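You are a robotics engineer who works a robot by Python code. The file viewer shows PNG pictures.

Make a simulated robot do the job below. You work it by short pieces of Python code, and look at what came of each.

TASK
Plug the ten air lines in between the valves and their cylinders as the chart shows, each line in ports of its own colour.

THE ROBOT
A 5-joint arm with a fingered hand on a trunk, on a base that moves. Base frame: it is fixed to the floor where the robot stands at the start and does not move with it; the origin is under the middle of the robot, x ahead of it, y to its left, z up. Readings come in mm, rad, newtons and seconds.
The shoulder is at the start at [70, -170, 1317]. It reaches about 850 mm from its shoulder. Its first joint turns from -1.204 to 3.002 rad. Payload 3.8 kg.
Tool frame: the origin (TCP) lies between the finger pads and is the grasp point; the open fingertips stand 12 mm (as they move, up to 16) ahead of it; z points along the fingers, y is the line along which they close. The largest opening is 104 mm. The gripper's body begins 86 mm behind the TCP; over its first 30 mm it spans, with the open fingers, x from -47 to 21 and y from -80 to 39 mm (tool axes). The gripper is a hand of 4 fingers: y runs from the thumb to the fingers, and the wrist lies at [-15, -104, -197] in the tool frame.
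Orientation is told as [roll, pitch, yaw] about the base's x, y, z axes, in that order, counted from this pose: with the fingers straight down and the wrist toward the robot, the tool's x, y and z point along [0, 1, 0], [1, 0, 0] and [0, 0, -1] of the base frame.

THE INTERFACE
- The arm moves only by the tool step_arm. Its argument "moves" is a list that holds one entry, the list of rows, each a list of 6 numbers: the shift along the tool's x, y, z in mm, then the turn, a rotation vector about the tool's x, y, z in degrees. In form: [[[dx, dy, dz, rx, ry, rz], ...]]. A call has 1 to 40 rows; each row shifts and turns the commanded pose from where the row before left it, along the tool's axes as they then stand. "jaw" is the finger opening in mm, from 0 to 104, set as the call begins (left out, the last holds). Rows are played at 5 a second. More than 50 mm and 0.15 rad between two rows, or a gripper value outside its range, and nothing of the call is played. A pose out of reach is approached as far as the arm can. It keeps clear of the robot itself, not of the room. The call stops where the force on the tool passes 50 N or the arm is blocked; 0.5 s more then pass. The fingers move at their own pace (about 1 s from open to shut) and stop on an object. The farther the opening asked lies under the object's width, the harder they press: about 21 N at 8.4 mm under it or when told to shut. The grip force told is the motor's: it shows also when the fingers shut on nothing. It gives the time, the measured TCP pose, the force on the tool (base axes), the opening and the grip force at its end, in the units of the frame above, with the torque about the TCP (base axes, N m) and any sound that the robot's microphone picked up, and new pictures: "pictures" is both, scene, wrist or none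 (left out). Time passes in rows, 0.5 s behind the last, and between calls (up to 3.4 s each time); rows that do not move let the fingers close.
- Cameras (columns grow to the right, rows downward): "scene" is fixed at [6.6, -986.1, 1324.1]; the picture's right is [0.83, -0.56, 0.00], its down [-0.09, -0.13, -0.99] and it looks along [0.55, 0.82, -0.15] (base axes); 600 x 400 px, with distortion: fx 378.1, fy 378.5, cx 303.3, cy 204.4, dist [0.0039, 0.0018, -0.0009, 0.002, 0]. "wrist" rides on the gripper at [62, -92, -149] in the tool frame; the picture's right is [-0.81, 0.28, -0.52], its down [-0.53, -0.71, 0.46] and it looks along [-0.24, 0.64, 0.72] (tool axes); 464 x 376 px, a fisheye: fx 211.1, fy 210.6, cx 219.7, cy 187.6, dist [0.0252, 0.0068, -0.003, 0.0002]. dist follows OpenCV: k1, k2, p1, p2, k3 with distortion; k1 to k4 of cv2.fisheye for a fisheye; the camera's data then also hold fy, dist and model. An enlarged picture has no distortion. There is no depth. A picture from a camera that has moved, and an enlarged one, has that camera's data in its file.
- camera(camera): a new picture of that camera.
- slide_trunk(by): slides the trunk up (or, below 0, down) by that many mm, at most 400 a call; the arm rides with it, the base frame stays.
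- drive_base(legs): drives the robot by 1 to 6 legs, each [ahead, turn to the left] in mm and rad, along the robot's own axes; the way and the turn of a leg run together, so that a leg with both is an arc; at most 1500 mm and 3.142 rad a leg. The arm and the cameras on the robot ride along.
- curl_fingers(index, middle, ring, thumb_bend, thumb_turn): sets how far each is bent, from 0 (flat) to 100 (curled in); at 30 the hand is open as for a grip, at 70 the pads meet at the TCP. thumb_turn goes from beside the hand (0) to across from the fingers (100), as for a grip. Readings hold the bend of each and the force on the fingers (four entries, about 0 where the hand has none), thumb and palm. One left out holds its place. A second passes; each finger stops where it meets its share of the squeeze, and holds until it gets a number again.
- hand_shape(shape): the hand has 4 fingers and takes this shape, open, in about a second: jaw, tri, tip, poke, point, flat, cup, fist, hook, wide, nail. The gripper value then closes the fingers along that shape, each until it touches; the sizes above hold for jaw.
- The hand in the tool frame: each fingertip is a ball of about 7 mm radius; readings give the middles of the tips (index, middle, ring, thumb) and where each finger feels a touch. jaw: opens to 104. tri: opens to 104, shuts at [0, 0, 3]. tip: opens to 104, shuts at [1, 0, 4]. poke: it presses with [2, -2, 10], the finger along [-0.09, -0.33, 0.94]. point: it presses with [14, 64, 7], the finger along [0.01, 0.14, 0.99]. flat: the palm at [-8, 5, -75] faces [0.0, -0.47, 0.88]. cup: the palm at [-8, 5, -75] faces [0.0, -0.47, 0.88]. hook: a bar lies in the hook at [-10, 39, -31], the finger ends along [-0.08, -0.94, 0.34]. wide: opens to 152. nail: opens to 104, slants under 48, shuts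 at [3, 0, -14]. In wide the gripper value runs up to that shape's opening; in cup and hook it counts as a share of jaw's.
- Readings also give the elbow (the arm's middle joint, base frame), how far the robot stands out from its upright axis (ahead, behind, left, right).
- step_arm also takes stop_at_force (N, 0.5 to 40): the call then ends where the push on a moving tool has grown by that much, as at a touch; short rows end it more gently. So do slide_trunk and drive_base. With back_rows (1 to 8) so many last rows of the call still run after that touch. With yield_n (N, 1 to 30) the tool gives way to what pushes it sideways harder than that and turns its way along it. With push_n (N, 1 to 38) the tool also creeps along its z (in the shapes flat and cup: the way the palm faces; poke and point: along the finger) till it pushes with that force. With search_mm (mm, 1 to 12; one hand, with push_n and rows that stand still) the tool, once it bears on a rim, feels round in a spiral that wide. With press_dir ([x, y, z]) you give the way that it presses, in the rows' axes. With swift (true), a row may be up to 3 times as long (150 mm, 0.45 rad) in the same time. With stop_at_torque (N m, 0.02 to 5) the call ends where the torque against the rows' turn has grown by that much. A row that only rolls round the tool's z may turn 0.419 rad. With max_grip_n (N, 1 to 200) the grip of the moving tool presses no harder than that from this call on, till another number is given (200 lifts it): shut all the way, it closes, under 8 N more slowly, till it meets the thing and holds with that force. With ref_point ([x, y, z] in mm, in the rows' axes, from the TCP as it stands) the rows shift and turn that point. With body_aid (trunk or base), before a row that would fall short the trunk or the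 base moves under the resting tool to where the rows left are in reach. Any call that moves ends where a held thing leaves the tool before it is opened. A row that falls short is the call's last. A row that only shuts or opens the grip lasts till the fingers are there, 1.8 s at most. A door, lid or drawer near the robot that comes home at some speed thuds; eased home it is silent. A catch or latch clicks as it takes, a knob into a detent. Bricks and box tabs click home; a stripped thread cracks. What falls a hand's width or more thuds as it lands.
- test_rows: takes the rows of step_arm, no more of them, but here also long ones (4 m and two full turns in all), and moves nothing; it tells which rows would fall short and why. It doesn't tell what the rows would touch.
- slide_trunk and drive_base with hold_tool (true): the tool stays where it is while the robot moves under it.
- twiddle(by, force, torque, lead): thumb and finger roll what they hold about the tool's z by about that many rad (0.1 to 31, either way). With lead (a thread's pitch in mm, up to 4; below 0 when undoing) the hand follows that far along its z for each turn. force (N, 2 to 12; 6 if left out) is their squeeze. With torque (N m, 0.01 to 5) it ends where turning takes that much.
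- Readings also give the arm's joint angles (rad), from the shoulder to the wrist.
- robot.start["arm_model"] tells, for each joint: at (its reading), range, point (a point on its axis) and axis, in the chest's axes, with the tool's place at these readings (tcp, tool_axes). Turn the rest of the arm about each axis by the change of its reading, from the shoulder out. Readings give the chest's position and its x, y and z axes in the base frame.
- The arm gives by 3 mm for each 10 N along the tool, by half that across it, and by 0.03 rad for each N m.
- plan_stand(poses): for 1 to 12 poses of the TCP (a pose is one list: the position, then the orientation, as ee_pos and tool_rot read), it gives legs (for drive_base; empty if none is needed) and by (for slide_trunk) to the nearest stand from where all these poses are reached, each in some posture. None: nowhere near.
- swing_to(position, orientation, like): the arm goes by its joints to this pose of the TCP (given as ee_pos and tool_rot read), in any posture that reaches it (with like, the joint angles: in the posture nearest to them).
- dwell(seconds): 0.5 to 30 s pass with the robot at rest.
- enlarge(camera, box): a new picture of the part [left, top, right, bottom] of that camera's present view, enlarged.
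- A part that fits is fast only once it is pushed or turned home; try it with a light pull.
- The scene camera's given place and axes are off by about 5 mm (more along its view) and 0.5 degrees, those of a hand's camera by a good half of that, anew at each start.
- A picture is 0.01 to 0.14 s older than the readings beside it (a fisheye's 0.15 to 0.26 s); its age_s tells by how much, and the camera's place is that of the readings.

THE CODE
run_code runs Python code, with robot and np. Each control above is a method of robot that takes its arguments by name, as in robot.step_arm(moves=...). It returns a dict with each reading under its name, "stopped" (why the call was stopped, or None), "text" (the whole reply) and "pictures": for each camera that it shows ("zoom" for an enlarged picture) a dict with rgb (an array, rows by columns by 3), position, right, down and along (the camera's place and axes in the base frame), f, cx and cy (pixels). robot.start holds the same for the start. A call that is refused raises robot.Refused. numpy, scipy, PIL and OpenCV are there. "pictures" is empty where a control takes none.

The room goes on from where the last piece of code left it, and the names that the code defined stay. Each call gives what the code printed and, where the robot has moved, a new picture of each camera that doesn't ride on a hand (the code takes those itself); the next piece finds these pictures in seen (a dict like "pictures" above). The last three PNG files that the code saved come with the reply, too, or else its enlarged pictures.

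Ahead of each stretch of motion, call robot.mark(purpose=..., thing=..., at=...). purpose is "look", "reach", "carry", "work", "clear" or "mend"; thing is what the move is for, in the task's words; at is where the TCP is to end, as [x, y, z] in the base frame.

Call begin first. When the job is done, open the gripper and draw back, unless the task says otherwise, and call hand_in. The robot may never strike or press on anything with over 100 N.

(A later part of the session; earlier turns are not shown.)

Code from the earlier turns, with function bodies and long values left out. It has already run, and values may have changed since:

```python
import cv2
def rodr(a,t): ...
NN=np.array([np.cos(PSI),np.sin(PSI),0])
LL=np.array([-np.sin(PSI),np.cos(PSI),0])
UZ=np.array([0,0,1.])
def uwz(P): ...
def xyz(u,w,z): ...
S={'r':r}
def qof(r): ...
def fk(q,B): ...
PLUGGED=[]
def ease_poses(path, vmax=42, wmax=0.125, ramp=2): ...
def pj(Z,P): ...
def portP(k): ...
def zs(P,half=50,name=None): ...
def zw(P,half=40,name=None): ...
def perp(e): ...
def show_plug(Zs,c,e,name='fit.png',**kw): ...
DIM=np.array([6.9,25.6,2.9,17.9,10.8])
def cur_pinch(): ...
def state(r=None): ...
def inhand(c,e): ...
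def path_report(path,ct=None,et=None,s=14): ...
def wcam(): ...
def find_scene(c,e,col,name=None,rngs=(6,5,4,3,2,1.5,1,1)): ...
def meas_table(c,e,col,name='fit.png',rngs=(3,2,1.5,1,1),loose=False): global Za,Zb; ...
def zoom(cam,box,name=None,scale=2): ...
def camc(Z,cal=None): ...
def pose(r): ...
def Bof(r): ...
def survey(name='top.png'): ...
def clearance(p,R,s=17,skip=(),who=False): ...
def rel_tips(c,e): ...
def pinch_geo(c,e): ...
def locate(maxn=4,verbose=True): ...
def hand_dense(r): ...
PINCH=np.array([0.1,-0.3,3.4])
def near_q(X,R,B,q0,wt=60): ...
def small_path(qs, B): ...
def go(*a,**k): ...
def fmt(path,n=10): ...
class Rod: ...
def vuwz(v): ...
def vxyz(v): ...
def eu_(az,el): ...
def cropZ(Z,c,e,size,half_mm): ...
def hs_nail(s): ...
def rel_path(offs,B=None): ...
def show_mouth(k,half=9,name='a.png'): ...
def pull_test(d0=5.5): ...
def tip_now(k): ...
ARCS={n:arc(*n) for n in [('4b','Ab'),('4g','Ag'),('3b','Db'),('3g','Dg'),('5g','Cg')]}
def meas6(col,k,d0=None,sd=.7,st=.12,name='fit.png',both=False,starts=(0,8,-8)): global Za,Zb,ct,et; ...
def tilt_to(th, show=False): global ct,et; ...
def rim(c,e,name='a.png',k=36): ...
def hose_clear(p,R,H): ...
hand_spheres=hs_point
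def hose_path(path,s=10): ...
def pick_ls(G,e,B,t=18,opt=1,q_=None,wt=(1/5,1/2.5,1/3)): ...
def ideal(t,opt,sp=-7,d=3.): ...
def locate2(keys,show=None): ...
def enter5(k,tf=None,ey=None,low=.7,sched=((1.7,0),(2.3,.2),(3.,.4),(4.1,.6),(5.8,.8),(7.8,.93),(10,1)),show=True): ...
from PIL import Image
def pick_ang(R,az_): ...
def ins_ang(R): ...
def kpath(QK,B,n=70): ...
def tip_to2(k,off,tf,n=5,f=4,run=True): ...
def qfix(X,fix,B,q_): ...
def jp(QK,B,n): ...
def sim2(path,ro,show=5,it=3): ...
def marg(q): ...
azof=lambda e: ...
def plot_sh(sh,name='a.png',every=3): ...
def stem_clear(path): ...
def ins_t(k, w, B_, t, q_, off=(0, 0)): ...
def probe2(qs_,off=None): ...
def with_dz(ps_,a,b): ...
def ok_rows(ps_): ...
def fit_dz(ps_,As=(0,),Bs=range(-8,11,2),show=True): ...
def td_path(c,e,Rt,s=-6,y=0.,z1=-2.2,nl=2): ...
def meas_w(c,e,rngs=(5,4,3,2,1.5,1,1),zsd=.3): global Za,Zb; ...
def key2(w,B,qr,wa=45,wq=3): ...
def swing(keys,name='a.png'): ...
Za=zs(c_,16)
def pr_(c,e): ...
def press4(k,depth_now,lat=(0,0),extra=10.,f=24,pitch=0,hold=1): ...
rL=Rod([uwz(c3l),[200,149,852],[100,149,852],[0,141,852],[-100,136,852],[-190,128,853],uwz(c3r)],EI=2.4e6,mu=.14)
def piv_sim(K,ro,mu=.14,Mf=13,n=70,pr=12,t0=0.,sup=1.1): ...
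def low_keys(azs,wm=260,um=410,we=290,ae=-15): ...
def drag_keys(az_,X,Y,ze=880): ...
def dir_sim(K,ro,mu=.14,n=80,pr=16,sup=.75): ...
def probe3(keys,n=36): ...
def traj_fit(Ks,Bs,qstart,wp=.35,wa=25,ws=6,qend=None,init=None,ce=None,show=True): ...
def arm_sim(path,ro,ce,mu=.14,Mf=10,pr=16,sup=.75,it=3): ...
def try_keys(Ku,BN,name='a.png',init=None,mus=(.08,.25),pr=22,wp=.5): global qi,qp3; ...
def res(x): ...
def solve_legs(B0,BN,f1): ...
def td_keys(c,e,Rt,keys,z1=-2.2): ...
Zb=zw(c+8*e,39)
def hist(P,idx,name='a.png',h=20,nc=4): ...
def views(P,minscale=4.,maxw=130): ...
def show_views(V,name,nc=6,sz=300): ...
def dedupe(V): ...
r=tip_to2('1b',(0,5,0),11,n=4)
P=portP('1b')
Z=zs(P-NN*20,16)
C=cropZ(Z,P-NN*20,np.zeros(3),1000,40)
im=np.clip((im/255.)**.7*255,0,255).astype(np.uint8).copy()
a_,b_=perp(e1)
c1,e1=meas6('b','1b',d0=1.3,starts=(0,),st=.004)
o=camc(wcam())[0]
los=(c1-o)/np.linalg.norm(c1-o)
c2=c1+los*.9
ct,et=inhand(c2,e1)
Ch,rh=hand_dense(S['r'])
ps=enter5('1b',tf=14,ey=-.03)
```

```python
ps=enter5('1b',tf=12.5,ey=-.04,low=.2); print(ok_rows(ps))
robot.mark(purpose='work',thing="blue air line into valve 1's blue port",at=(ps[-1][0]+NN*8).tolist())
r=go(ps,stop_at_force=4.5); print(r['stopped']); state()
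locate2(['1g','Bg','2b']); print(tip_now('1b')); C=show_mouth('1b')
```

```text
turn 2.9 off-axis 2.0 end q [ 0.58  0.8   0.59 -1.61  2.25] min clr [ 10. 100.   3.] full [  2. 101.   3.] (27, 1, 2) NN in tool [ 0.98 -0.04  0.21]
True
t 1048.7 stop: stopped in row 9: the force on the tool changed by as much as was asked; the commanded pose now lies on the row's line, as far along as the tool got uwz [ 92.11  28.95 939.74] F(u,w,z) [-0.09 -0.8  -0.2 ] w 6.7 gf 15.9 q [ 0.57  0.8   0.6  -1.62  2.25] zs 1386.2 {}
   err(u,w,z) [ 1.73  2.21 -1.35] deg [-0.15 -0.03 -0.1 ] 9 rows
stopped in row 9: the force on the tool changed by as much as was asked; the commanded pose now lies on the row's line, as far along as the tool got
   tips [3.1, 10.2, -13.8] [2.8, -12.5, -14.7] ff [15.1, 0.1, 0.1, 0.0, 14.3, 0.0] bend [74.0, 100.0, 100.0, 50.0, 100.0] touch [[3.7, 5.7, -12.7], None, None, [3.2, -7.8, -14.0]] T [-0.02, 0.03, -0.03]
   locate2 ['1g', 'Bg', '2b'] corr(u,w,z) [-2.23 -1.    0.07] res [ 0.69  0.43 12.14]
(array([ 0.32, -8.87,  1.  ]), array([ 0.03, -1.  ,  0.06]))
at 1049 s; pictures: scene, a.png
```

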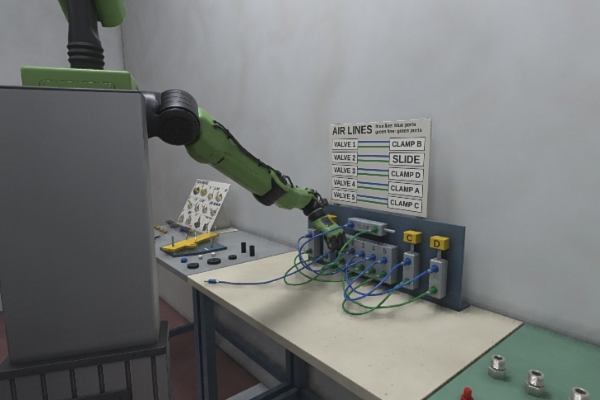

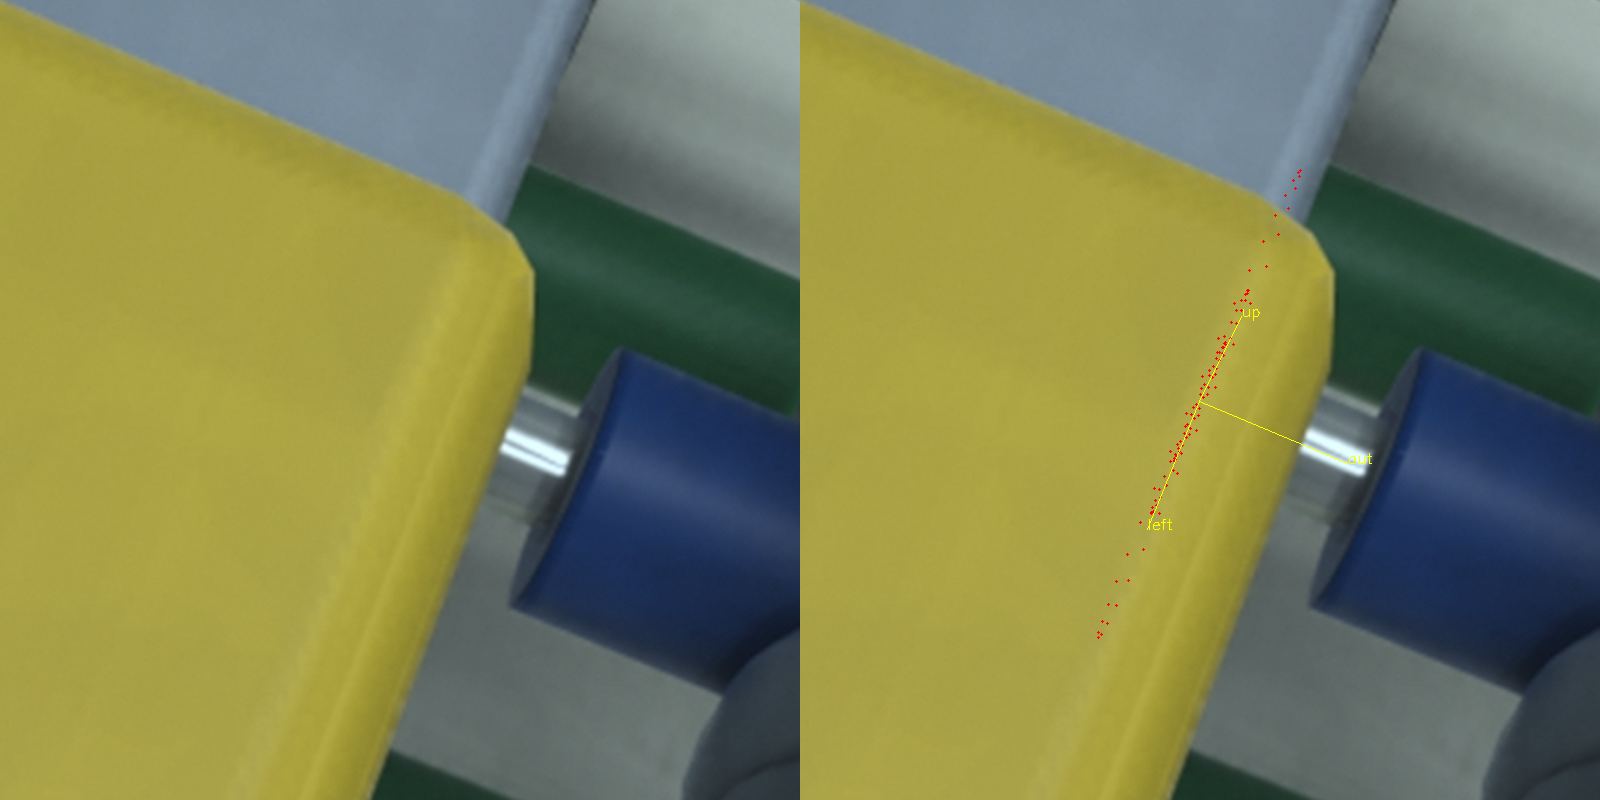

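```python
locate2(['1g','Bg']); print(tip_now('1b'))
def press_plan(depth_now,lat,extra,pitch,hold=1,lead=1.6):
    B=Bof(S['r']); X=cur_pinch(); R=pose(S['r'])[1]; q=qof(S['r']); qs=[]; dist=18.3-depth_now+extra; n=int(np.ceil(dist/3.4))
    for i in range(-hold,n):
        j=max(0,i+1); g=min(1,.5+2.5*j/n); q=near_q(X+NN*dist*j/n+(lat[0]*LL+lat[1]*UZ)*g,rodr(-LL,np.radians(pitch)*min(1,lead*j/n))@R,B,q); qs.append(q)
    return small_path(qs,B),qs
for pt in (2,4,5):
    ps,qs=press_plan(9,(0,-.5),10,pt)
    print(pt,[ (np.round(clearance(*p_,9,skip=('1b',))).astype(int).tolist(),clearance(*p_,9,who=True)) for p_ in ps],np.round(ins_ang(ps[-1][1])),qs[-1],ok_rows(ps))
print(np.round(hand_spheres(9)[27]))
```

```text
locate2 ['1g', 'Bg'] corr(u,w,z) [-2.   -0.41  0.78] res [0.15 0.22]
(array([ 0.49, -8.1 ,  1.75]), array([ 0.02, -1.  ,  0.06]))
2 [([12, 100, 2], (27, 1, 2)), ([11, 100, 2], (27, 1, 2)), ([10, 99, 2], (27, 1, 2)), ([9, 99, 1], (27, 1, 2)), ([7, 99, 1], (27, 1, 2)), ([5, 99, 1], (6, 1, 2)), ([2, 99, 0], (6, 1, 2))] [-1. 15.  2.] [ 0.6   0.81  0.53 -1.51  2.25] True
4 [([12, 100, 2], (27, 1, 2)), ([12, 100, 2], (27, 1, 2)), ([12, 100, 2], (27, 1, 2)), ([11, 99, 1], (6, 1, 2)), ([8, 99, 1], (6, 1, 2)), ([5, 99, 1], (6, 1, 2)), ([2, 99, 1], (6, 1, 2))] [-1. 17.  1.] [ 0.57  0.81  0.58 -1.52  2.29] True
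5 [([12, 100, 2], (27, 1, 2)), ([13, 100, 2], (27, 1, 2)), ([14, 100, 2], (27, 1, 2)), ([11, 99, 1], (6, 1, 2)), ([8, 99, 1], (6, 1, 2)), ([5, 99, 1], (6, 1, 2)), ([2, 99, 1], (6, 1, 2))] [-1. 18.  1.] [ 0.55  0.81  0.6  -1.52  2.3 ] True
[  65. -100. -158.   20.]
at 1049 s; pictures: scene, 3162_zoom.png, 3163_zoom.png
```

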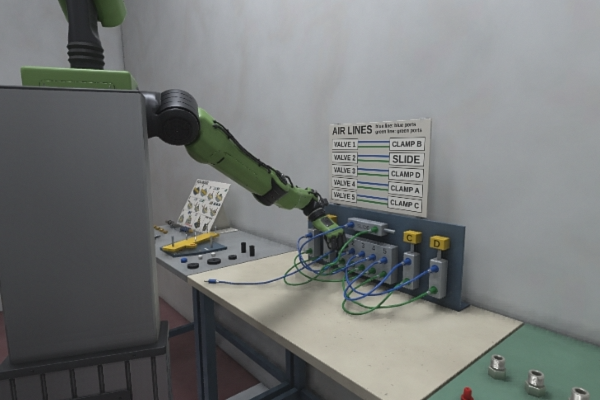

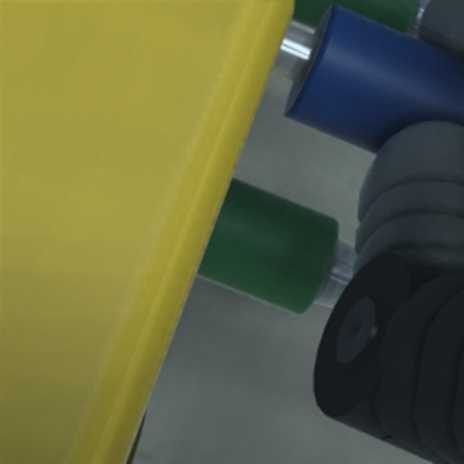

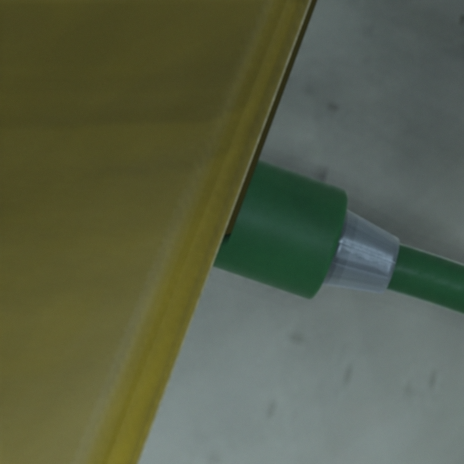

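```python
ps,qs=press_plan(8.6,(0,-.7),10,4)
r=go(ps,stop_at_force=24,max_grip_n=200); print(r['stopped'],r.get('heard')); state()
Z=zw(portP('1b')-NN*10,30,'a.png'); Z=zs(portP('1b')-NN*15,18,'b.png')
```

```text
t 1050.5 stop: None uwz [ 92.27  13.45 940.67] F(u,w,z) [-0.05 16.91  0.1 ] w 6.6 gf 20.7 q [ 0.57  0.81  0.58 -1.52  2.29] zs 1385.9 {'heard': 'snap'}
   err(u,w,z) [1.62 5.68 0.73] deg [-0.21 -0.03 -0.5 ] 7 rows
None snap
   tips [3.9, 9.5, -12.8] [-0.8, -12.1, -15.5] ff [21.0, 0.1, 0.0, 0.0, 20.9, 0.0] bend [74.0, 100.0, 100.0, 50.0, 100.0] touch [[4.2, 5.8, -12.4], None, None, [0.0, -7.2, -13.3]] T [0.04, -0.22, -0.09]
at 1050 s; pictures: scene, a.png, b.png
```

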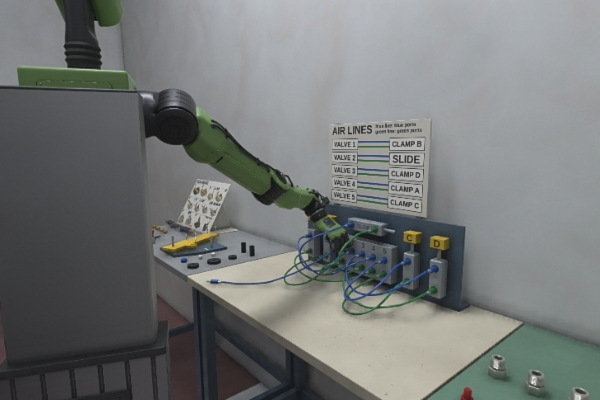

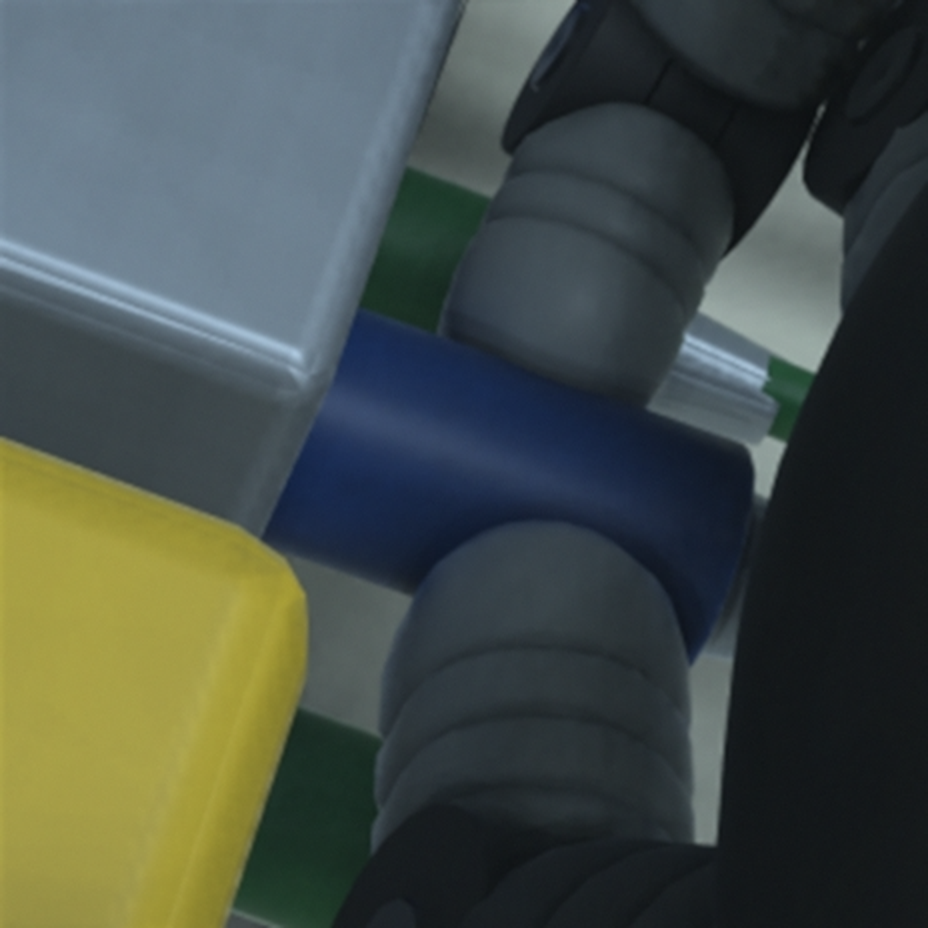

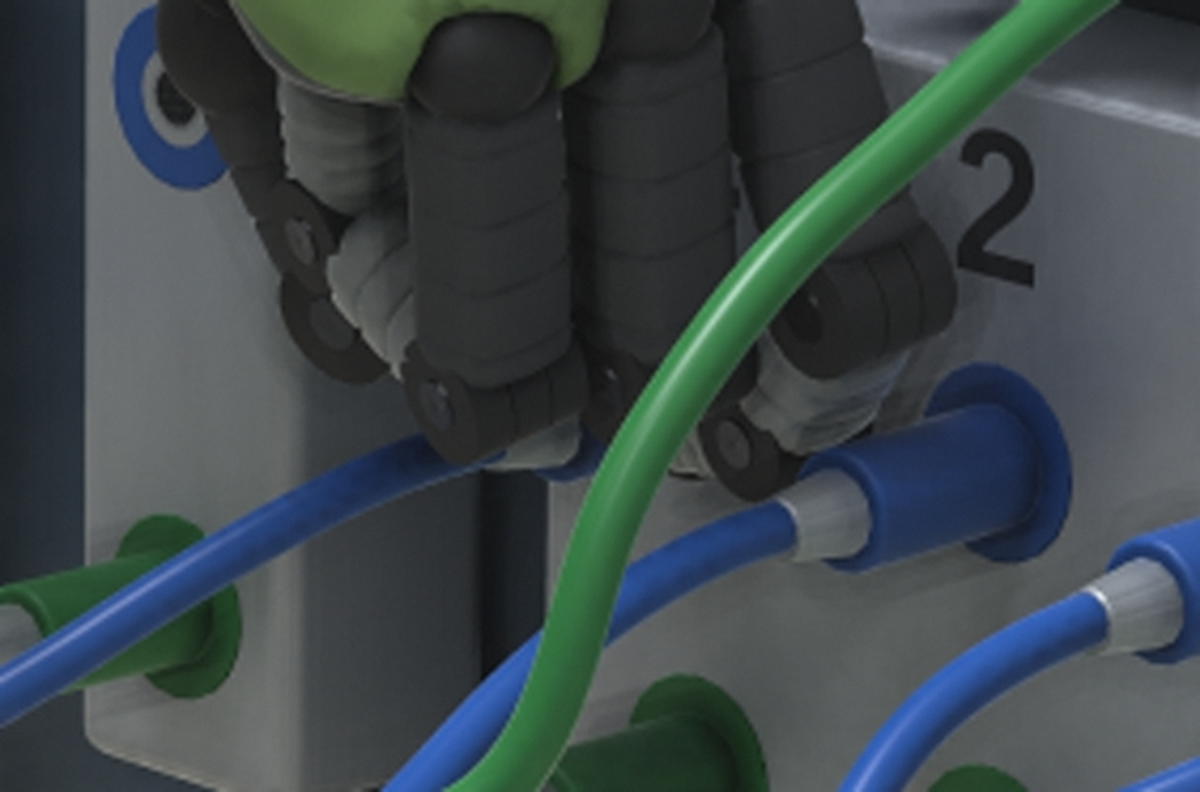

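```python
r=pull_test(5); print(r['stopped'],r.get('heard'))
Z=zw(portP('1b')-NN*10,30,'a.png')
cf,ef,Z=find_scene(xyz(325,378,856),vxyz(eu_(38,0)),'b',name='b.png',rngs=(14,12,10,8,6,5,4,3,2,1.5,1,1)); print(uwz(cf),azof(ef))
Zs=survey('top.png')
```

```text
t 1051.4 stop: None uwz [ 91.83  15.48 939.44] F(u,w,z) [ 1.28 -7.59  0.3 ] w 6.1 gf 21.2 q [ 0.52  0.81  0.67 -1.58  2.32] zs 1386.1 {}
   err(u,w,z) [  0.1  -11.47  -1.26] deg [ 0.45 -0.07  0.65] 3 rows
   tips [5.2, 10.3, -12.3] [2.3, -11.4, -15.3] ff [19.3, 0.1, 0.1, 0.0, 20.2, 0.1] bend [74.0, 100.0, 100.0, 50.0, 100.0] touch [[5.4, 5.4, -11.8], None, None, [2.3, -8.1, -12.5]] T [0.0, 0.12, 0.01]
   locate [] corr(u,w,z) [-0.06 -0.54  2.28] res None read- [ 0.8 -0.2  0.6] fk- [-0.3  0.2  1.7]
None None
  fit c [446.99 222.34 856.06] uwz [332.83 387.33 856.06] e(u,w,z) [0.757, 0.654, -0.006] n [79] med 0.06 sd [0.3  0.82 0.31 0.75 0.31]
[332.83 387.33 856.06] 40.810255342128855
at 1051 s; pictures: scene, a.png, b.png, top.png
```

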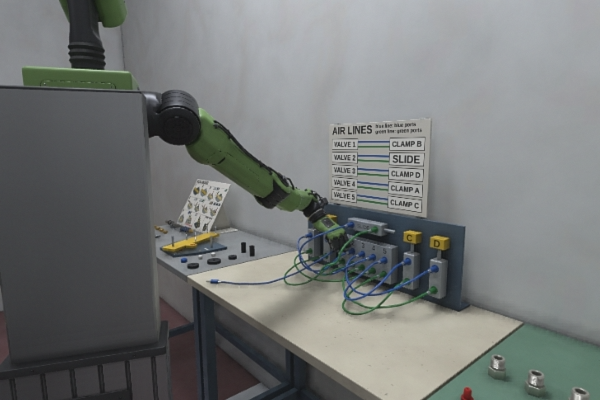

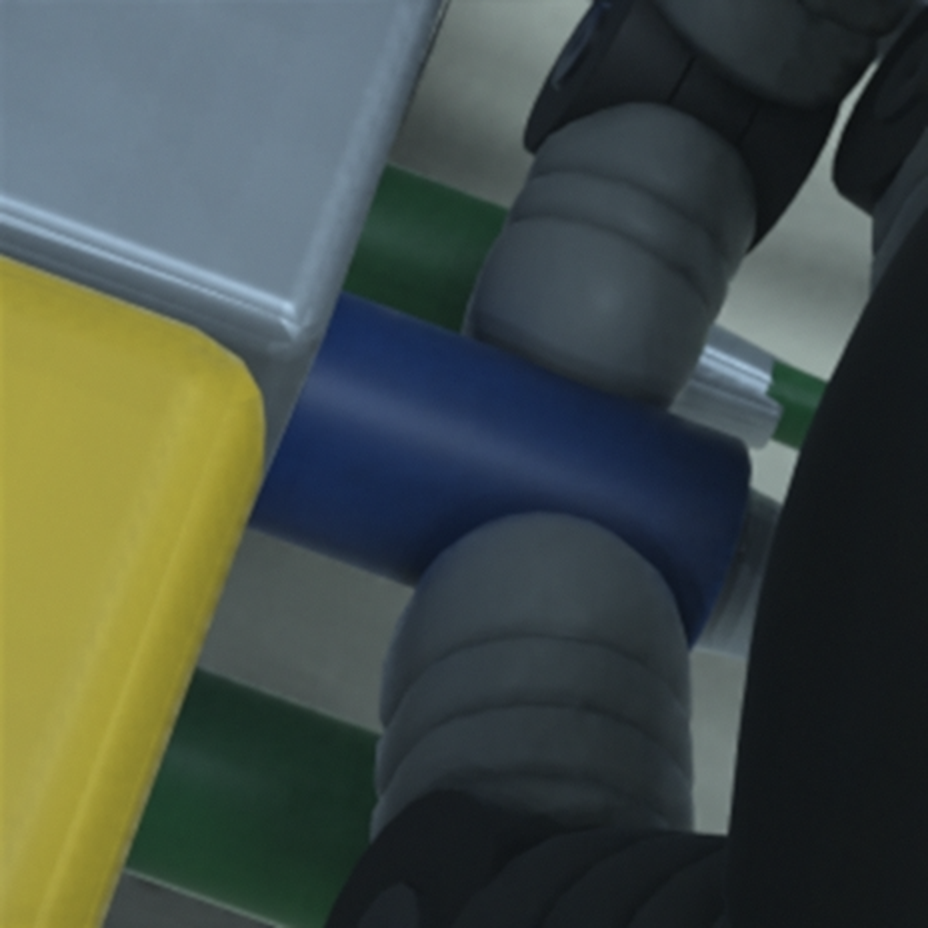

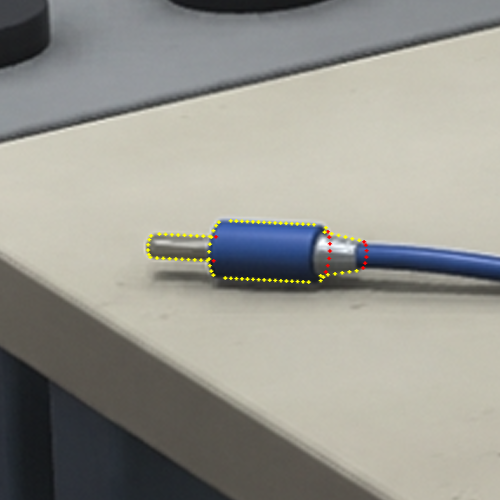

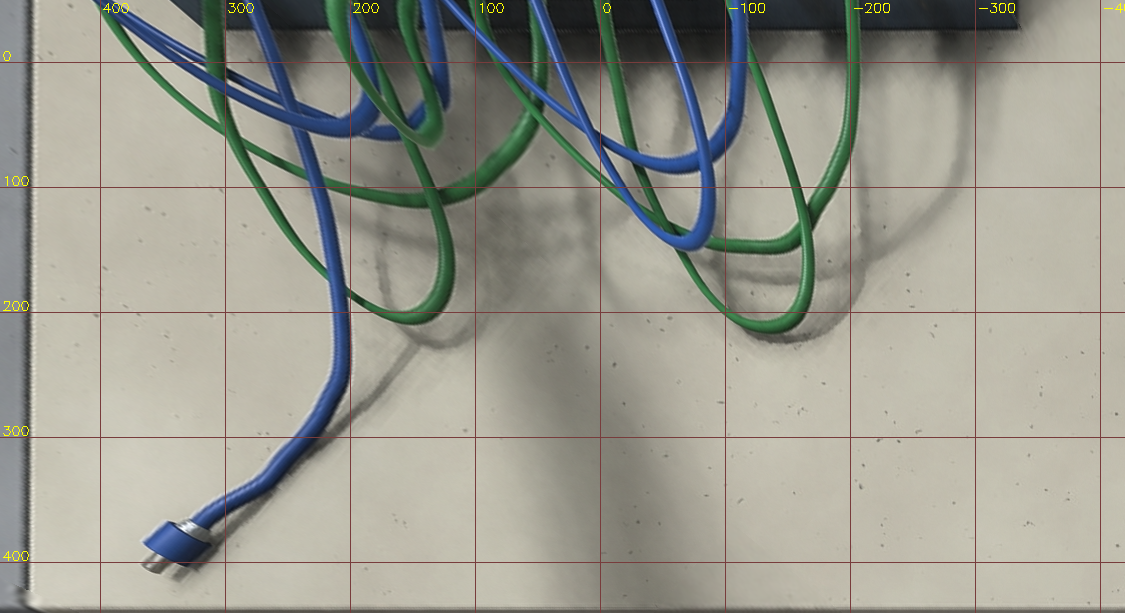

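```python
PLUGGED.append('1b'); B=Bof(S['r']); print(B,uwz(np.r_[B[:2],0]))
Gf=cf-6*ef; Gf[2]=854.1
for z_ in (1385,1405,1425,1445,1465,1480):
    B_=B.copy(); B_[3]=z_
    q_,a_,c_=pick_ls(Gf,ef,B_,11,1); print(z_,'pick',q_,a_,round(c_,2))
for z_ in (1320,1350,1385,1405,1425,1445):
    B_=B.copy(); B_[3]=z_
    for w_ in (15,-18):
        qi=ins_t('Bb',w_,B_,16,np.array([.5,.7,.7,-1.5,2.3])); p,R=fk(qi,B_); print(z_,'   ins',w_,qi,ins_ang(R),np.round(uwz(p+R@PINCH)),np.round(clearance(p,R,9)),{k:v for k,v in hose_clear(p,R,hs_nail(9)).items() if v[0]<15})
```

```text
[  77.56 -116.99    1.28 1384.4 ] [ 35.86 791.61   0.  ]
1385 pick [-0.22  0.28  1.79 -0.93  0.72] [-2.93 10.22  1.09] 0.29
1405 pick [-0.21  0.26  1.72 -0.86  0.71] [-2.5  10.33  0.9 ] 0.21
1425 pick [-0.2   0.25  1.64 -0.79  0.69] [-2.1  10.43  0.74] 0.15
1445 pick [-0.18  0.24  1.55 -0.72  0.67] [-1.75 10.52  0.6 ] 0.1
1465 pick [-0.16  0.22  1.46 -0.65  0.66] [-1.44 10.6   0.47] 0.07
1480 pick [-0.14  0.21  1.39 -0.6   0.65] [-1.23 10.66  0.4 ] 0.05
1320    ins 15 [ 0.56  0.77  1.02 -1.94  2.3 ] [ 0.06 16.12  2.54] [180.  51. 971.] [ 43. 115.  46.] {}
1320    ins -18 [ 0.68  0.79  0.83 -1.8   2.25] [-0.   16.    6.19] [180.  19. 972.] [ 11. 114.  41.] {}
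1350    ins 15 [ 0.55  0.75  0.96 -1.86  2.33] [-0.  16.   3.1] [180.  52. 972.] [ 44. 116.  47.] {}
1350    ins -18 [ 0.67  0.76  0.75 -1.7   2.28] [ 0. 16.  7.] [180.  19. 972.] [ 11. 114.  40.] {}
1385    ins 15 [ 0.55  0.72  0.86 -1.75  2.36] [-0.   16.    4.34] [180.  52. 972.] [ 44. 115.  47.] {}
1385    ins -18 [ 0.69  0.74  0.62 -1.57  2.3 ] [ 0.   16.    8.59] [180.  19. 972.] [ 11. 113.  39.] {}
1405    ins 15 [ 0.55  0.7   0.79 -1.68  2.37] [-0.   16.    5.27] [180.  52. 972.] [ 44. 115.  47.] {}
1405    ins -18 [ 0.71  0.72  0.53 -1.48  2.31] [ 0.   16.    9.91] [179.  19. 972.] [ 11. 112.  38.] {}
1425    ins 15 [ 0.57  0.68  0.72 -1.6   2.38] [ 0.  16.   6.4] [180.  52. 972.] [ 44. 114.  46.] {}
1425    ins -18 [ 0.74  0.71  0.41 -1.37  2.31] [ 0.   16.   11.75] [179.  19. 972.] [ 11. 112.  37.] {}
1445    ins 15 [ 0.58  0.67  0.63 -1.51  2.39] [ 0.   16.    7.77] [180.  52. 972.] [ 44. 114.  45.] {}
1445    ins -18 [ 0.73  0.7   0.37 -1.29  2.33] [ 0.87 17.05 12.59] [178.  22. 973.] [ 14. 112.  36.] {}
at 1051 s; pictures: none, as the robot has not moved
```

```python
B=Bof(S['r']); u1=uwz(portP('1b')); cfu=uwz(cf); efu=vuwz(ef)
pts=[cfu,cfu-efu*24,cfu-efu*70,(232,305,857),(150,225,890),(108,145,940),(93,75,953),(u1[0],37.2,u1[2]),(u1[0],13.2,u1[2])]
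rB=Rod(pts,EI=rL.EI,W=rL.m[-1]/.4,mu=.14,fixed_far=True)
rB.x[-3]=(u1[0],37.2,u1[2]); rB.x[-2]=(u1[0],13.2,u1[2]); rB.x[-1]=(u1[0],.2,u1[2])
for _ in range(8): m=rB.step(cfu,efu,it=25)
print(np.round(rB.x[::2]).astype(int).tolist(),m)
Z=zoom('scene',[195,225,375,345]); im=Z['rgb'].copy()
for x in rB.x: uv=pj(Z,xyz(*x)); cv2.circle(im,(int(uv[0]),int(uv[1])),1,(255,0,0),-1)
Image.fromarray(im).resize((1200,792),Image.LANCZOS).save('a.png')
```

```text
[[333, 387, 856], [301, 360, 856], [273, 337, 857], [246, 313, 860], [220, 289, 867], [195, 265, 877], [172, 241, 890], [152, 215, 905], [134, 188, 920], [118, 158, 933], [106, 125, 942], [97, 91, 949], [93, 55, 953], [92, 13, 954]] [-681.51  783.8  -603.52]
at 1051 s; pictures: a.png
```

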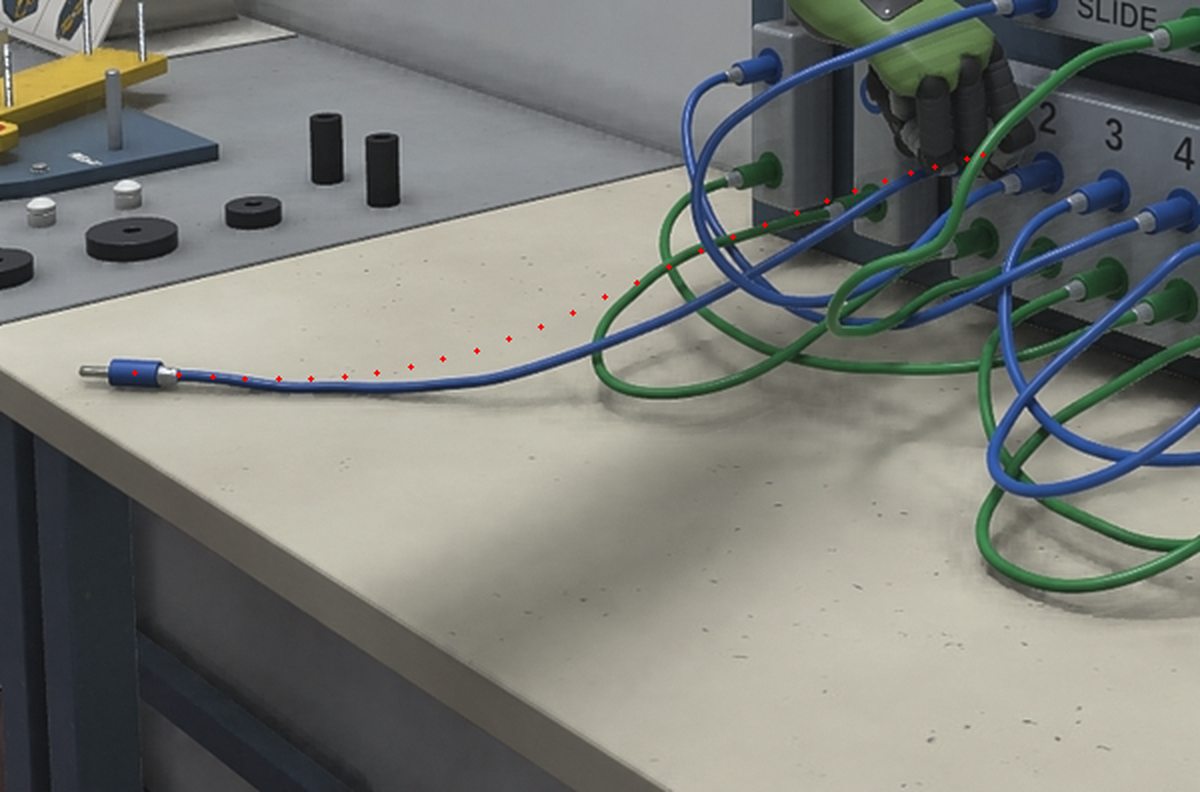

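```python
qp,a_,_=pick_ls(Gf,ef,B,11,1,q_=np.array([-.22,.28,1.79,-.93,.72])); qiB=ins_t('Bb',15,B,16,np.array([.55,.72,.86,-1.75,2.36]))
ct_s,et_s=ct.copy(),et.copy()
ct,et=ideal(11,1,sp=-6,d=1.5)
KB=[(338,376,890,36,4),(355,325,950,15,8),(345,230,1000,-20,9),(290,135,1018,-55,8),(220,72,1003,-82,6)]
QB=traj_fit(KB,[B]*5,qp,qend=qiB,init=np.linspace(qp,qiB,7)[1:-1],wp=.5,ce=(ct,et))
path=jp([qp]+list(QB)+[qiB],B,36); ro,sh=sim2(path,rB,show=12); plot_sh(sh,'a.png',2); hose_path(path,9); stem_clear(path); path_report(path[2:],ct,et,9)
ct,et=ct_s,et_s
# release and reach
qs=rel_path([(1,3,10),(4,10,28)],B)
for X,q5_,q4_ in [((125,70,1030),2.25,-1.65),((235,200,1035),1.5,-1.45)]: qs.append(qfix(X,{3:q4_,4:q5_},B,qs[-1]))
for o in [(-8,-20,85),(0,0,24)]: qs.append(pick_ls(Gf+vxyz(o),ef,B,11,1,q_=qp)[0])
print(np.round(qs,2)); ps=ease_poses(kpath(qs,B,90),vmax=40); print(len(ps)); fmt(ps,20); path_report(ps,s=17); hose_path(ps,17); print(ok_rows(ps))
```

```text
[338. 376. 890.] az,el [33.  2.] roll 2 fingers [ 0.2  0.1 -1. ] [-0.23  0.33  1.9  -1.    0.85]
    [355. 325. 950.] az,el [14.  8.] roll -1 fingers [ 0.3  0.1 -0.9] [-0.09  0.42  1.96 -1.28  1.2 ]
    [ 345.  230. 1000.] az,el [-19.   9.] roll -6 fingers [ 0.4 -0.  -0.9] [ 0.13  0.53  1.84 -1.63  1.65]
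    [ 290.  135. 1018.] az,el [-55.   8.] roll -7 fingers [ 0.3 -0.2 -0.9] [ 0.32  0.64  1.55 -1.85  2.04]
    [ 220.   72. 1003.] az,el [-81.   6.] roll -5 fingers [ 0.1 -0.3 -1. ] [ 0.46  0.7   1.17 -1.87  2.28]
   [333, 387, 853] az,el 37 0 M(y,z) [2, -1] mid [162, 228, 898]
   [337, 375, 892] az,el 32 2 M(y,z) [-3, 7] mid [147, 233, 899]
   [346, 351, 922] az,el 23 5 M(y,z) [-4, 11] mid [141, 235, 902]
   [356, 320, 953] az,el 12 7 M(y,z) [-4, 13] mid [142, 236, 909]
   [355, 286, 974] az,el 0 8 M(y,z) [-4, 15] mid [137, 238, 913]
   [349, 247, 992] az,el -13 8 M(y,z) [-3, 16] mid [134, 238, 918]
   [338, 210, 1007] az,el -26 9 M(y,z) [-3, 16] mid [134, 238, 922]
   [315, 172, 1014] az,el -40 8 M(y,z) [-4, 16] mid [129, 238, 924]
   [291, 136, 1018] az,el -54 7 M(y,z) [-5, 15] mid [128, 237, 926]
   [264, 102, 1017] az,el -66 8 M(y,z) [-7, 14] mid [130, 234, 925]
   [229, 76, 1007] az,el -78 7 M(y,z) [-10, 12] mid [125, 232, 922]
   [197, 58, 989] az,el -86 5 M(y,z) [-12, 12] mid [119, 229, 915]
   [180, 46, 971] az,el -90 4 M(y,z) [-14, 15] mid [114, 225, 907]
   hand-hose {}
   plug-hose {}
[[364, 397, 885], [374, 363, 925], [386, 314, 965], [381, 255, 990], [365, 197, 1012], [328, 139, 1020], [289, 86, 1023], [235, 46, 1010], [189, 21, 983]]
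min clr wall 44 table 32 plugs 45 tip w min 16 z min 885
Traceback (most recent call last):
  File "code781", line 9, in <module>
    qs=rel_path([(1,3,10),(4,10,28)],B)
  File "code272", line 3, in rel_path
    B=B or Bof(S['r']); X=cur_pinch(); R=pose(S['r'])[1]; q=qof(S['r']); qs=[q]
      ^^^^^^^^^^^^^^^^
ValueError: The truth value of an array with more than one element is ambiguous. Use a.any() or a.all()
at 1051 s; pictures: a.png
```

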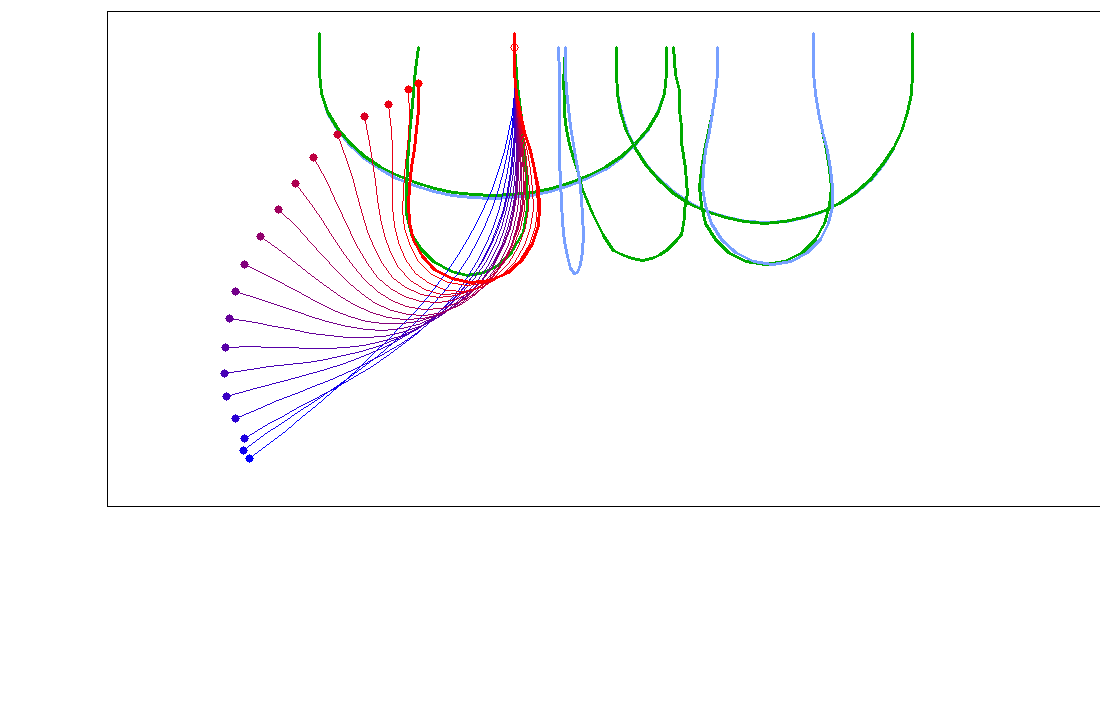

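```python
ARCS[('1b','x')]=rB.x.copy()
qs=rel_path([(2,3,10),(6,10,28)])
for X,q5_,q4_ in [((128,70,1030),2.25,-1.7),((240,200,1030),1.55,-1.5)]: qs.append(qfix(X,{3:q4_,4:q5_},B,qs[-1]))
for o in [(-10,-25,85),(0,0,24)]: qs.append(pick_ls(Gf+vxyz(o),ef,B,11,1,q_=qp)[0])
print(np.round(qs,2)); kp=kpath(qs,B,120); ps=kp[2:9:3]+ease_poses(kp[8:],vmax=40); print(len(ps)); fmt(ps,20); path_report(ps,s=18); hose_path(ps,18); print(ok_rows(ps))
print([np.round(clearance(*p_,18,skip=('1b',))).astype(int).tolist() for p_ in ps[:6]])
```

```text
[[ 0.52  0.81  0.66 -1.58  2.32]
 [ 0.5   0.81  0.72 -1.64  2.32]
 [ 0.48  0.82  0.82 -1.74  2.32]
 [-0.11  0.98  1.64 -1.7   2.25]
 [-0.23  0.91  2.07 -1.5   1.55]
 [-0.23  0.42  2.06 -1.19  0.87]
 [-0.23  0.3   1.88 -1.01  0.74]]
26
    [[94, 19, 964], [95, 25, 975], [101, 25, 987], [104, 22, 993], [104, 18, 1003], [102, 18, 1014], [102, 25, 1021], [106, 37, 1026], [114, 53, 1028], [132, 73, 1031], [155, 93, 1033], [173, 112, 1034], [190, 130, 1035], [204, 148, 1036], [216, 165, 1036], [226, 180, 1035], [235, 194, 1033], [243, 205, 1026], [252, 226, 1008], [264, 255, 985], [277, 286, 966], [293, 319, 950], [313, 351, 940], [328, 373, 916], [328, 380, 891], [328, 383, 878], [328, 383, 878]]
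min clr wall 7 table 24 plugs -6
   hand-hose {'2bSb': (-2, 3, 21, 6), '1bx': (6, 0, 21, 0)}
True
[[10, 110, 4], [17, 122, 1], [16, 134, 4], [13, 140, 2], [8, 150, 0], [7, 159, -4]]
at 1051 s; pictures: scene
```

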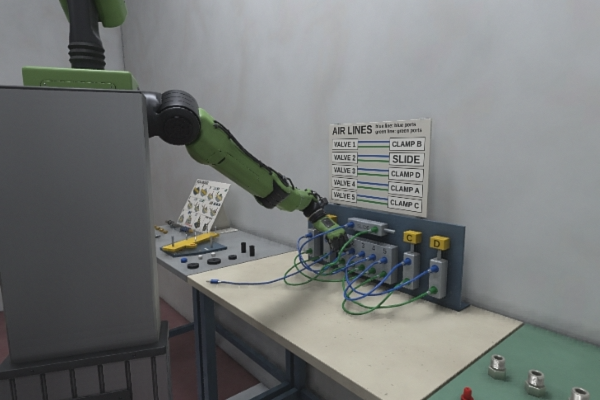

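```python
qs=rel_path([(2,2,9),(12,7,22),(35,26,40),(75,70,62)])
qh=[pick_ls(Gf+vxyz(o),ef,B,11,1,q_=qp)[0] for o in [(-10,-25,85),(0,0,24)]]
qm=(qs[-1]+qh[0])/2; qs.append(qfix((262,215,1015),{3:qm[3],4:qm[4]},B,qm)); qs+=qh
print(np.round(qs,2)); kp=kpath(qs,B,150); ps=kp[2:9:3]+ease_poses(kp[8:],vmax=40); print(len(ps)); fmt(ps,20); path_report(ps,s=18); hose_path(ps,18); print(ok_rows(ps))
print([np.round(clearance(*p_,18,skip=('1b',))).astype(int).tolist() for p_ in [pose(S['r'])]+ps[:6]])
```

```text
[[ 0.52  0.81  0.66 -1.58  2.32]
 [ 0.51  0.81  0.71 -1.63  2.32]
 [ 0.5   0.81  0.78 -1.7   2.32]
 [ 0.47  0.8   0.93 -1.84  2.34]
 [ 0.28  0.78  1.37 -1.96  2.46]
 [-0.13  0.77  2.03 -1.57  1.67]
 [-0.23  0.42  2.06 -1.19  0.87]
 [-0.23  0.3   1.88 -1.01  0.74]]
27
    [[93, 18, 962], [99, 21, 971], [105, 24, 979], [113, 31, 986], [131, 45, 998], [156, 69, 1013], [172, 92, 1018], [185, 105, 1020], [196, 117, 1020], [207, 128, 1021], [217, 140, 1021], [226, 152, 1021], [235, 164, 1021], [243, 177, 1021], [249, 189, 1021], [255, 200, 1020], [260, 210, 1017], [263, 219, 1012], [267, 231, 1002], [271, 249, 989], [277, 271, 974], [285, 297, 959], [297, 326, 946], [315, 355, 939], [328, 373, 915], [328, 380, 890], [328, 383, 878], [328, 383, 878]]
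min clr wall 9 table 24 plugs 2
   hand-hose {'2bSb': (8, 1, 20, 0), '1bx': (6, 0, 21, 0)}
True
[[8, 101, 0], [9, 108, 4], [12, 117, 4], [16, 125, 9], [24, 133, 15], [37, 145, 33], [62, 159, 60]]
at 1051 s; pictures: scene
```

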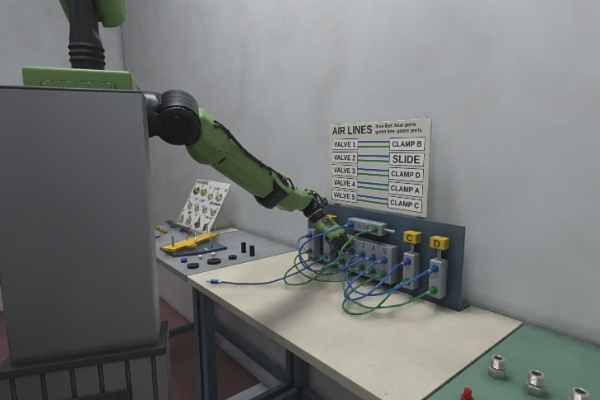

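```python
qs[4]=qfix(uwz(fk(qs[4],B)[0]+fk(qs[4],B)[1]@PINCH),{3:-1.9,4:2.35},B,qs[4])
kp=kpath(qs,B,150); ps=kp[2:9:3]+ease_poses(kp[8:],vmax=40); print(len(ps),ok_rows(ps)); path_report(ps,s=18)
robot.mark(purpose='clear',thing='blue air line at valve 1',at=ps[6][0].tolist())
r=go([pose(S['r'])]*2+ps[:7],jaw=18); print(r['stopped'])
locate(); Z=zw(portP('1b')-NN*10,30,'a.png')
if r['stopped'] is None:
    robot.mark(purpose='reach',thing='far plug of the blue air line for Clamp B',at=fk(qp,B)[0].tolist())
    r=go(ps[7:],jaw=21.5,max_grip_n=16); print(r['stopped']); state(); locate()
    c,e=meas_table(cf,ef,'b',rngs=(6,5,4,3,2,1.5,1,1)); print(rel_tips(c,e).round(1).tolist(),pick_ang(pose(S['r'])[1],azof(e)))
```

```text
26 True
min clr wall 9 table 24 plugs 2
t 1055.7 stop: None uwz [ 161.68   77.44 1001.46] F(u,w,z) [0.31 0.07 0.3 ] w 18.9 gf 0.1 q [ 0.25  0.8   1.37 -1.9   2.35] zs 1386.2 {}
   err(u,w,z) [ 1.64  7.54 -0.83] deg [ 0.17  0.13 -0.01] 9 rows
None
   locate ['Bb'] corr(u,w,z) [-2.04 -1.46  2.22] res 0.02 read- [1.4 3.  0.6] fk- [ 1.1  1.8 -0. ]
t 1060.0 stop: None uwz [329.08 379.3  860.26] F(u,w,z) [-0.13 -0.29 -0.5 ] w 20.7 gf 0.0 q [-0.22  0.3   1.86 -1.    0.74] zs 1386.2 {}
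   err(u,w,z) [ 0.45 -3.61 -3.82] deg [-0.52 -0.21 -0.15] 19 rows
None
   tips [3.7, 18.2, -13.9] [2.0, -18.6, -15.3] ff [0.1, 0.1, 0.1, 0.1, 0.0, 0.0] bend [72.0, 93.0, 95.0, 50.0, 100.0] touch None T [0.02, 0.01, 0.01]
   locate [] corr(u,w,z) [-0.62  0.55  0.62] res None read- [-0.2  0.2  0.5] fk- [-0.3 -0.9  0.1]
  fit c [446.95 221.78 856.25] uwz [332.27 387.44 856.25] e(u,w,z) [0.743, 0.669, 0.002] n [60, 58] med 0.06 sd [0.1  0.1  0.09 0.24 0.21]
[[-8.1, -21.1, 19.3], [-6.8, 15.8, 19.7]] [-4.86  9.54  1.14]
at 1060 s; pictures: scene, a.png, fit.png
```

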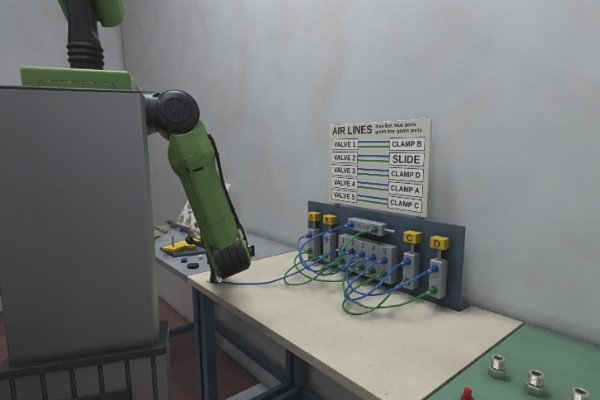

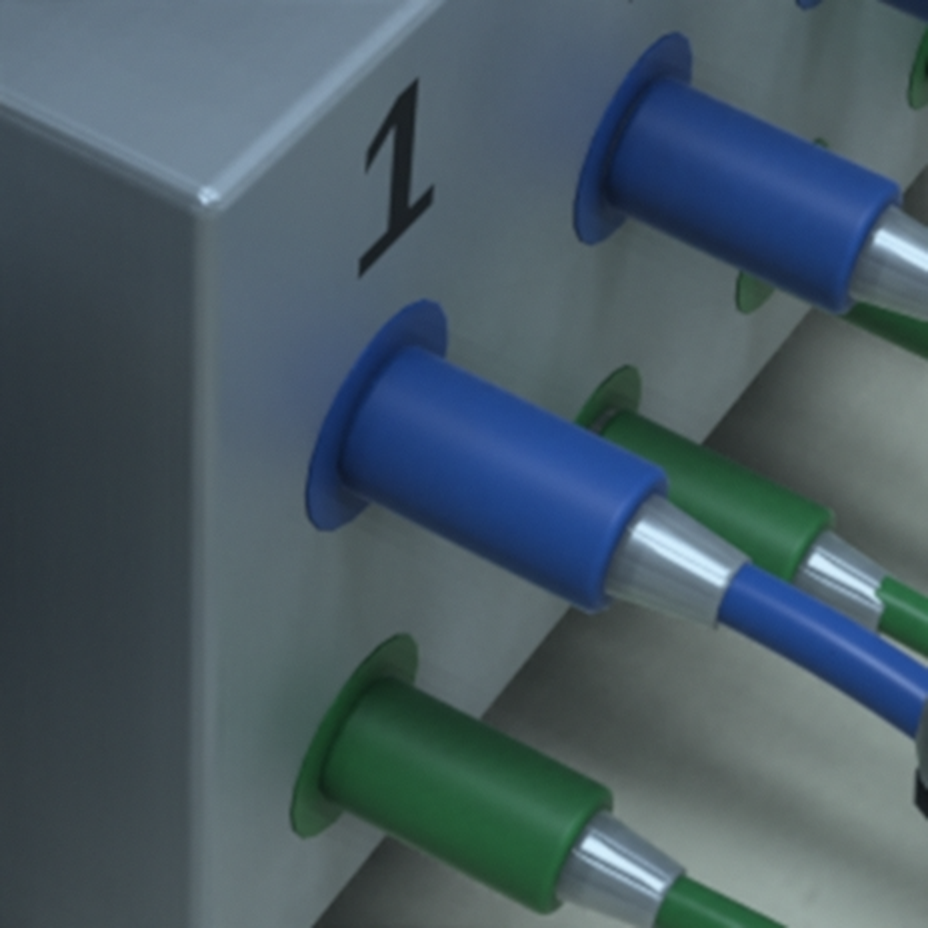

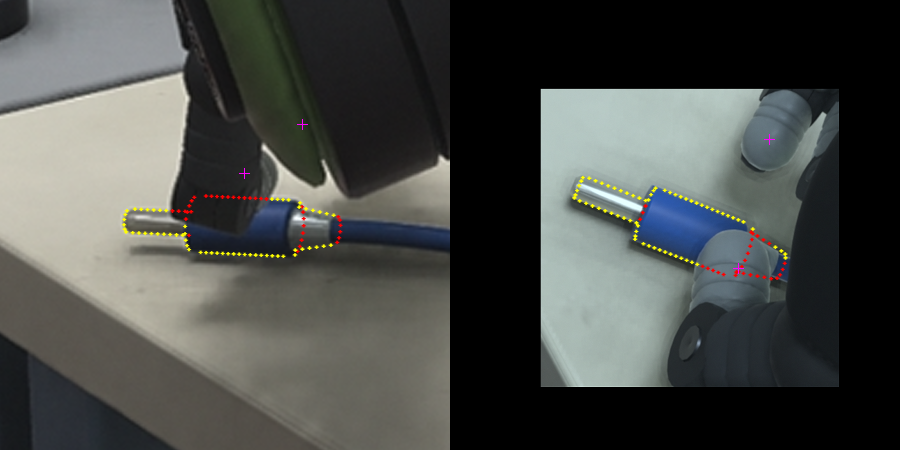

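```python
B=Bof(S['r']); Gf=c-6*e; Gf[2]=854.1
qp,a_,_=pick_ls(Gf,e,B,11,1,q_=qp,wt=(1/3,1/2.5,1/3)); print(qp,a_)
ps,qs=td_path(c,e,fk(qp,B)[1],s=-6,z1=-2.5); print(len(ps),ok_rows(ps))
r=go(ps,stop_at_force=1.8); print(r['stopped']); state(); locate()
c,e=meas_table(c,e,'b',rngs=(4,3,2,1.5,1,1)); print(rel_tips(c,e).round(1).tolist(),pick_ang(pose(S['r'])[1],azof(e)))
```

```text
[-0.23  0.28  1.79 -0.9   0.69] [-2.23  9.33  2.2 ]
11 True
t 1062.6 stop: stopped in row 11: the force on the tool changed by as much as was asked; the commanded pose now lies on the row's line, as far along as the tool got uwz [329.96 385.74 842.04] F(u,w,z) [-0.37 -0.66  1.5 ] w 21.8 gf 0.1 q [-0.23  0.28  1.8  -0.91  0.69] zs 1386.2 {}
   err(u,w,z) [2.   3.19 2.95] deg [-0.03  0.23 -0.19] 11 rows
stopped in row 11: the force on the tool changed by as much as was asked; the commanded pose now lies on the row's line, as far along as the tool got
   tips [3.7, 18.2, -13.9] [3.6, -18.8, -15.7] ff [0.0, 0.1, 0.0, 0.1, 1.3, 0.0] bend [72.0, 93.0, 95.0, 50.0, 100.0] touch [None, None, None, [-2.6, -20.4, -8.2]] T [-0.02, 0.01, 0.0]
   locate [] corr(u,w,z) [-0.75 -0.81  0.99] res None read- [ 0.2 -0.4  0.7] fk- [ 0.7 -0.3  0.3]
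  fit c [446.58 223.19 855.76] uwz [333.72 387.65 855.76] e(u,w,z) [0.741, 0.671, 0.004] n [31, 67] med 0.1 sd [0.14 0.1  0.13 0.33 0.3 ]
[[-4.6, -16.7, 2.2], [-3.3, 20.3, 2.7]] [-2.54  9.41  2.02]
at 1063 s; pictures: scene, fit.png
```

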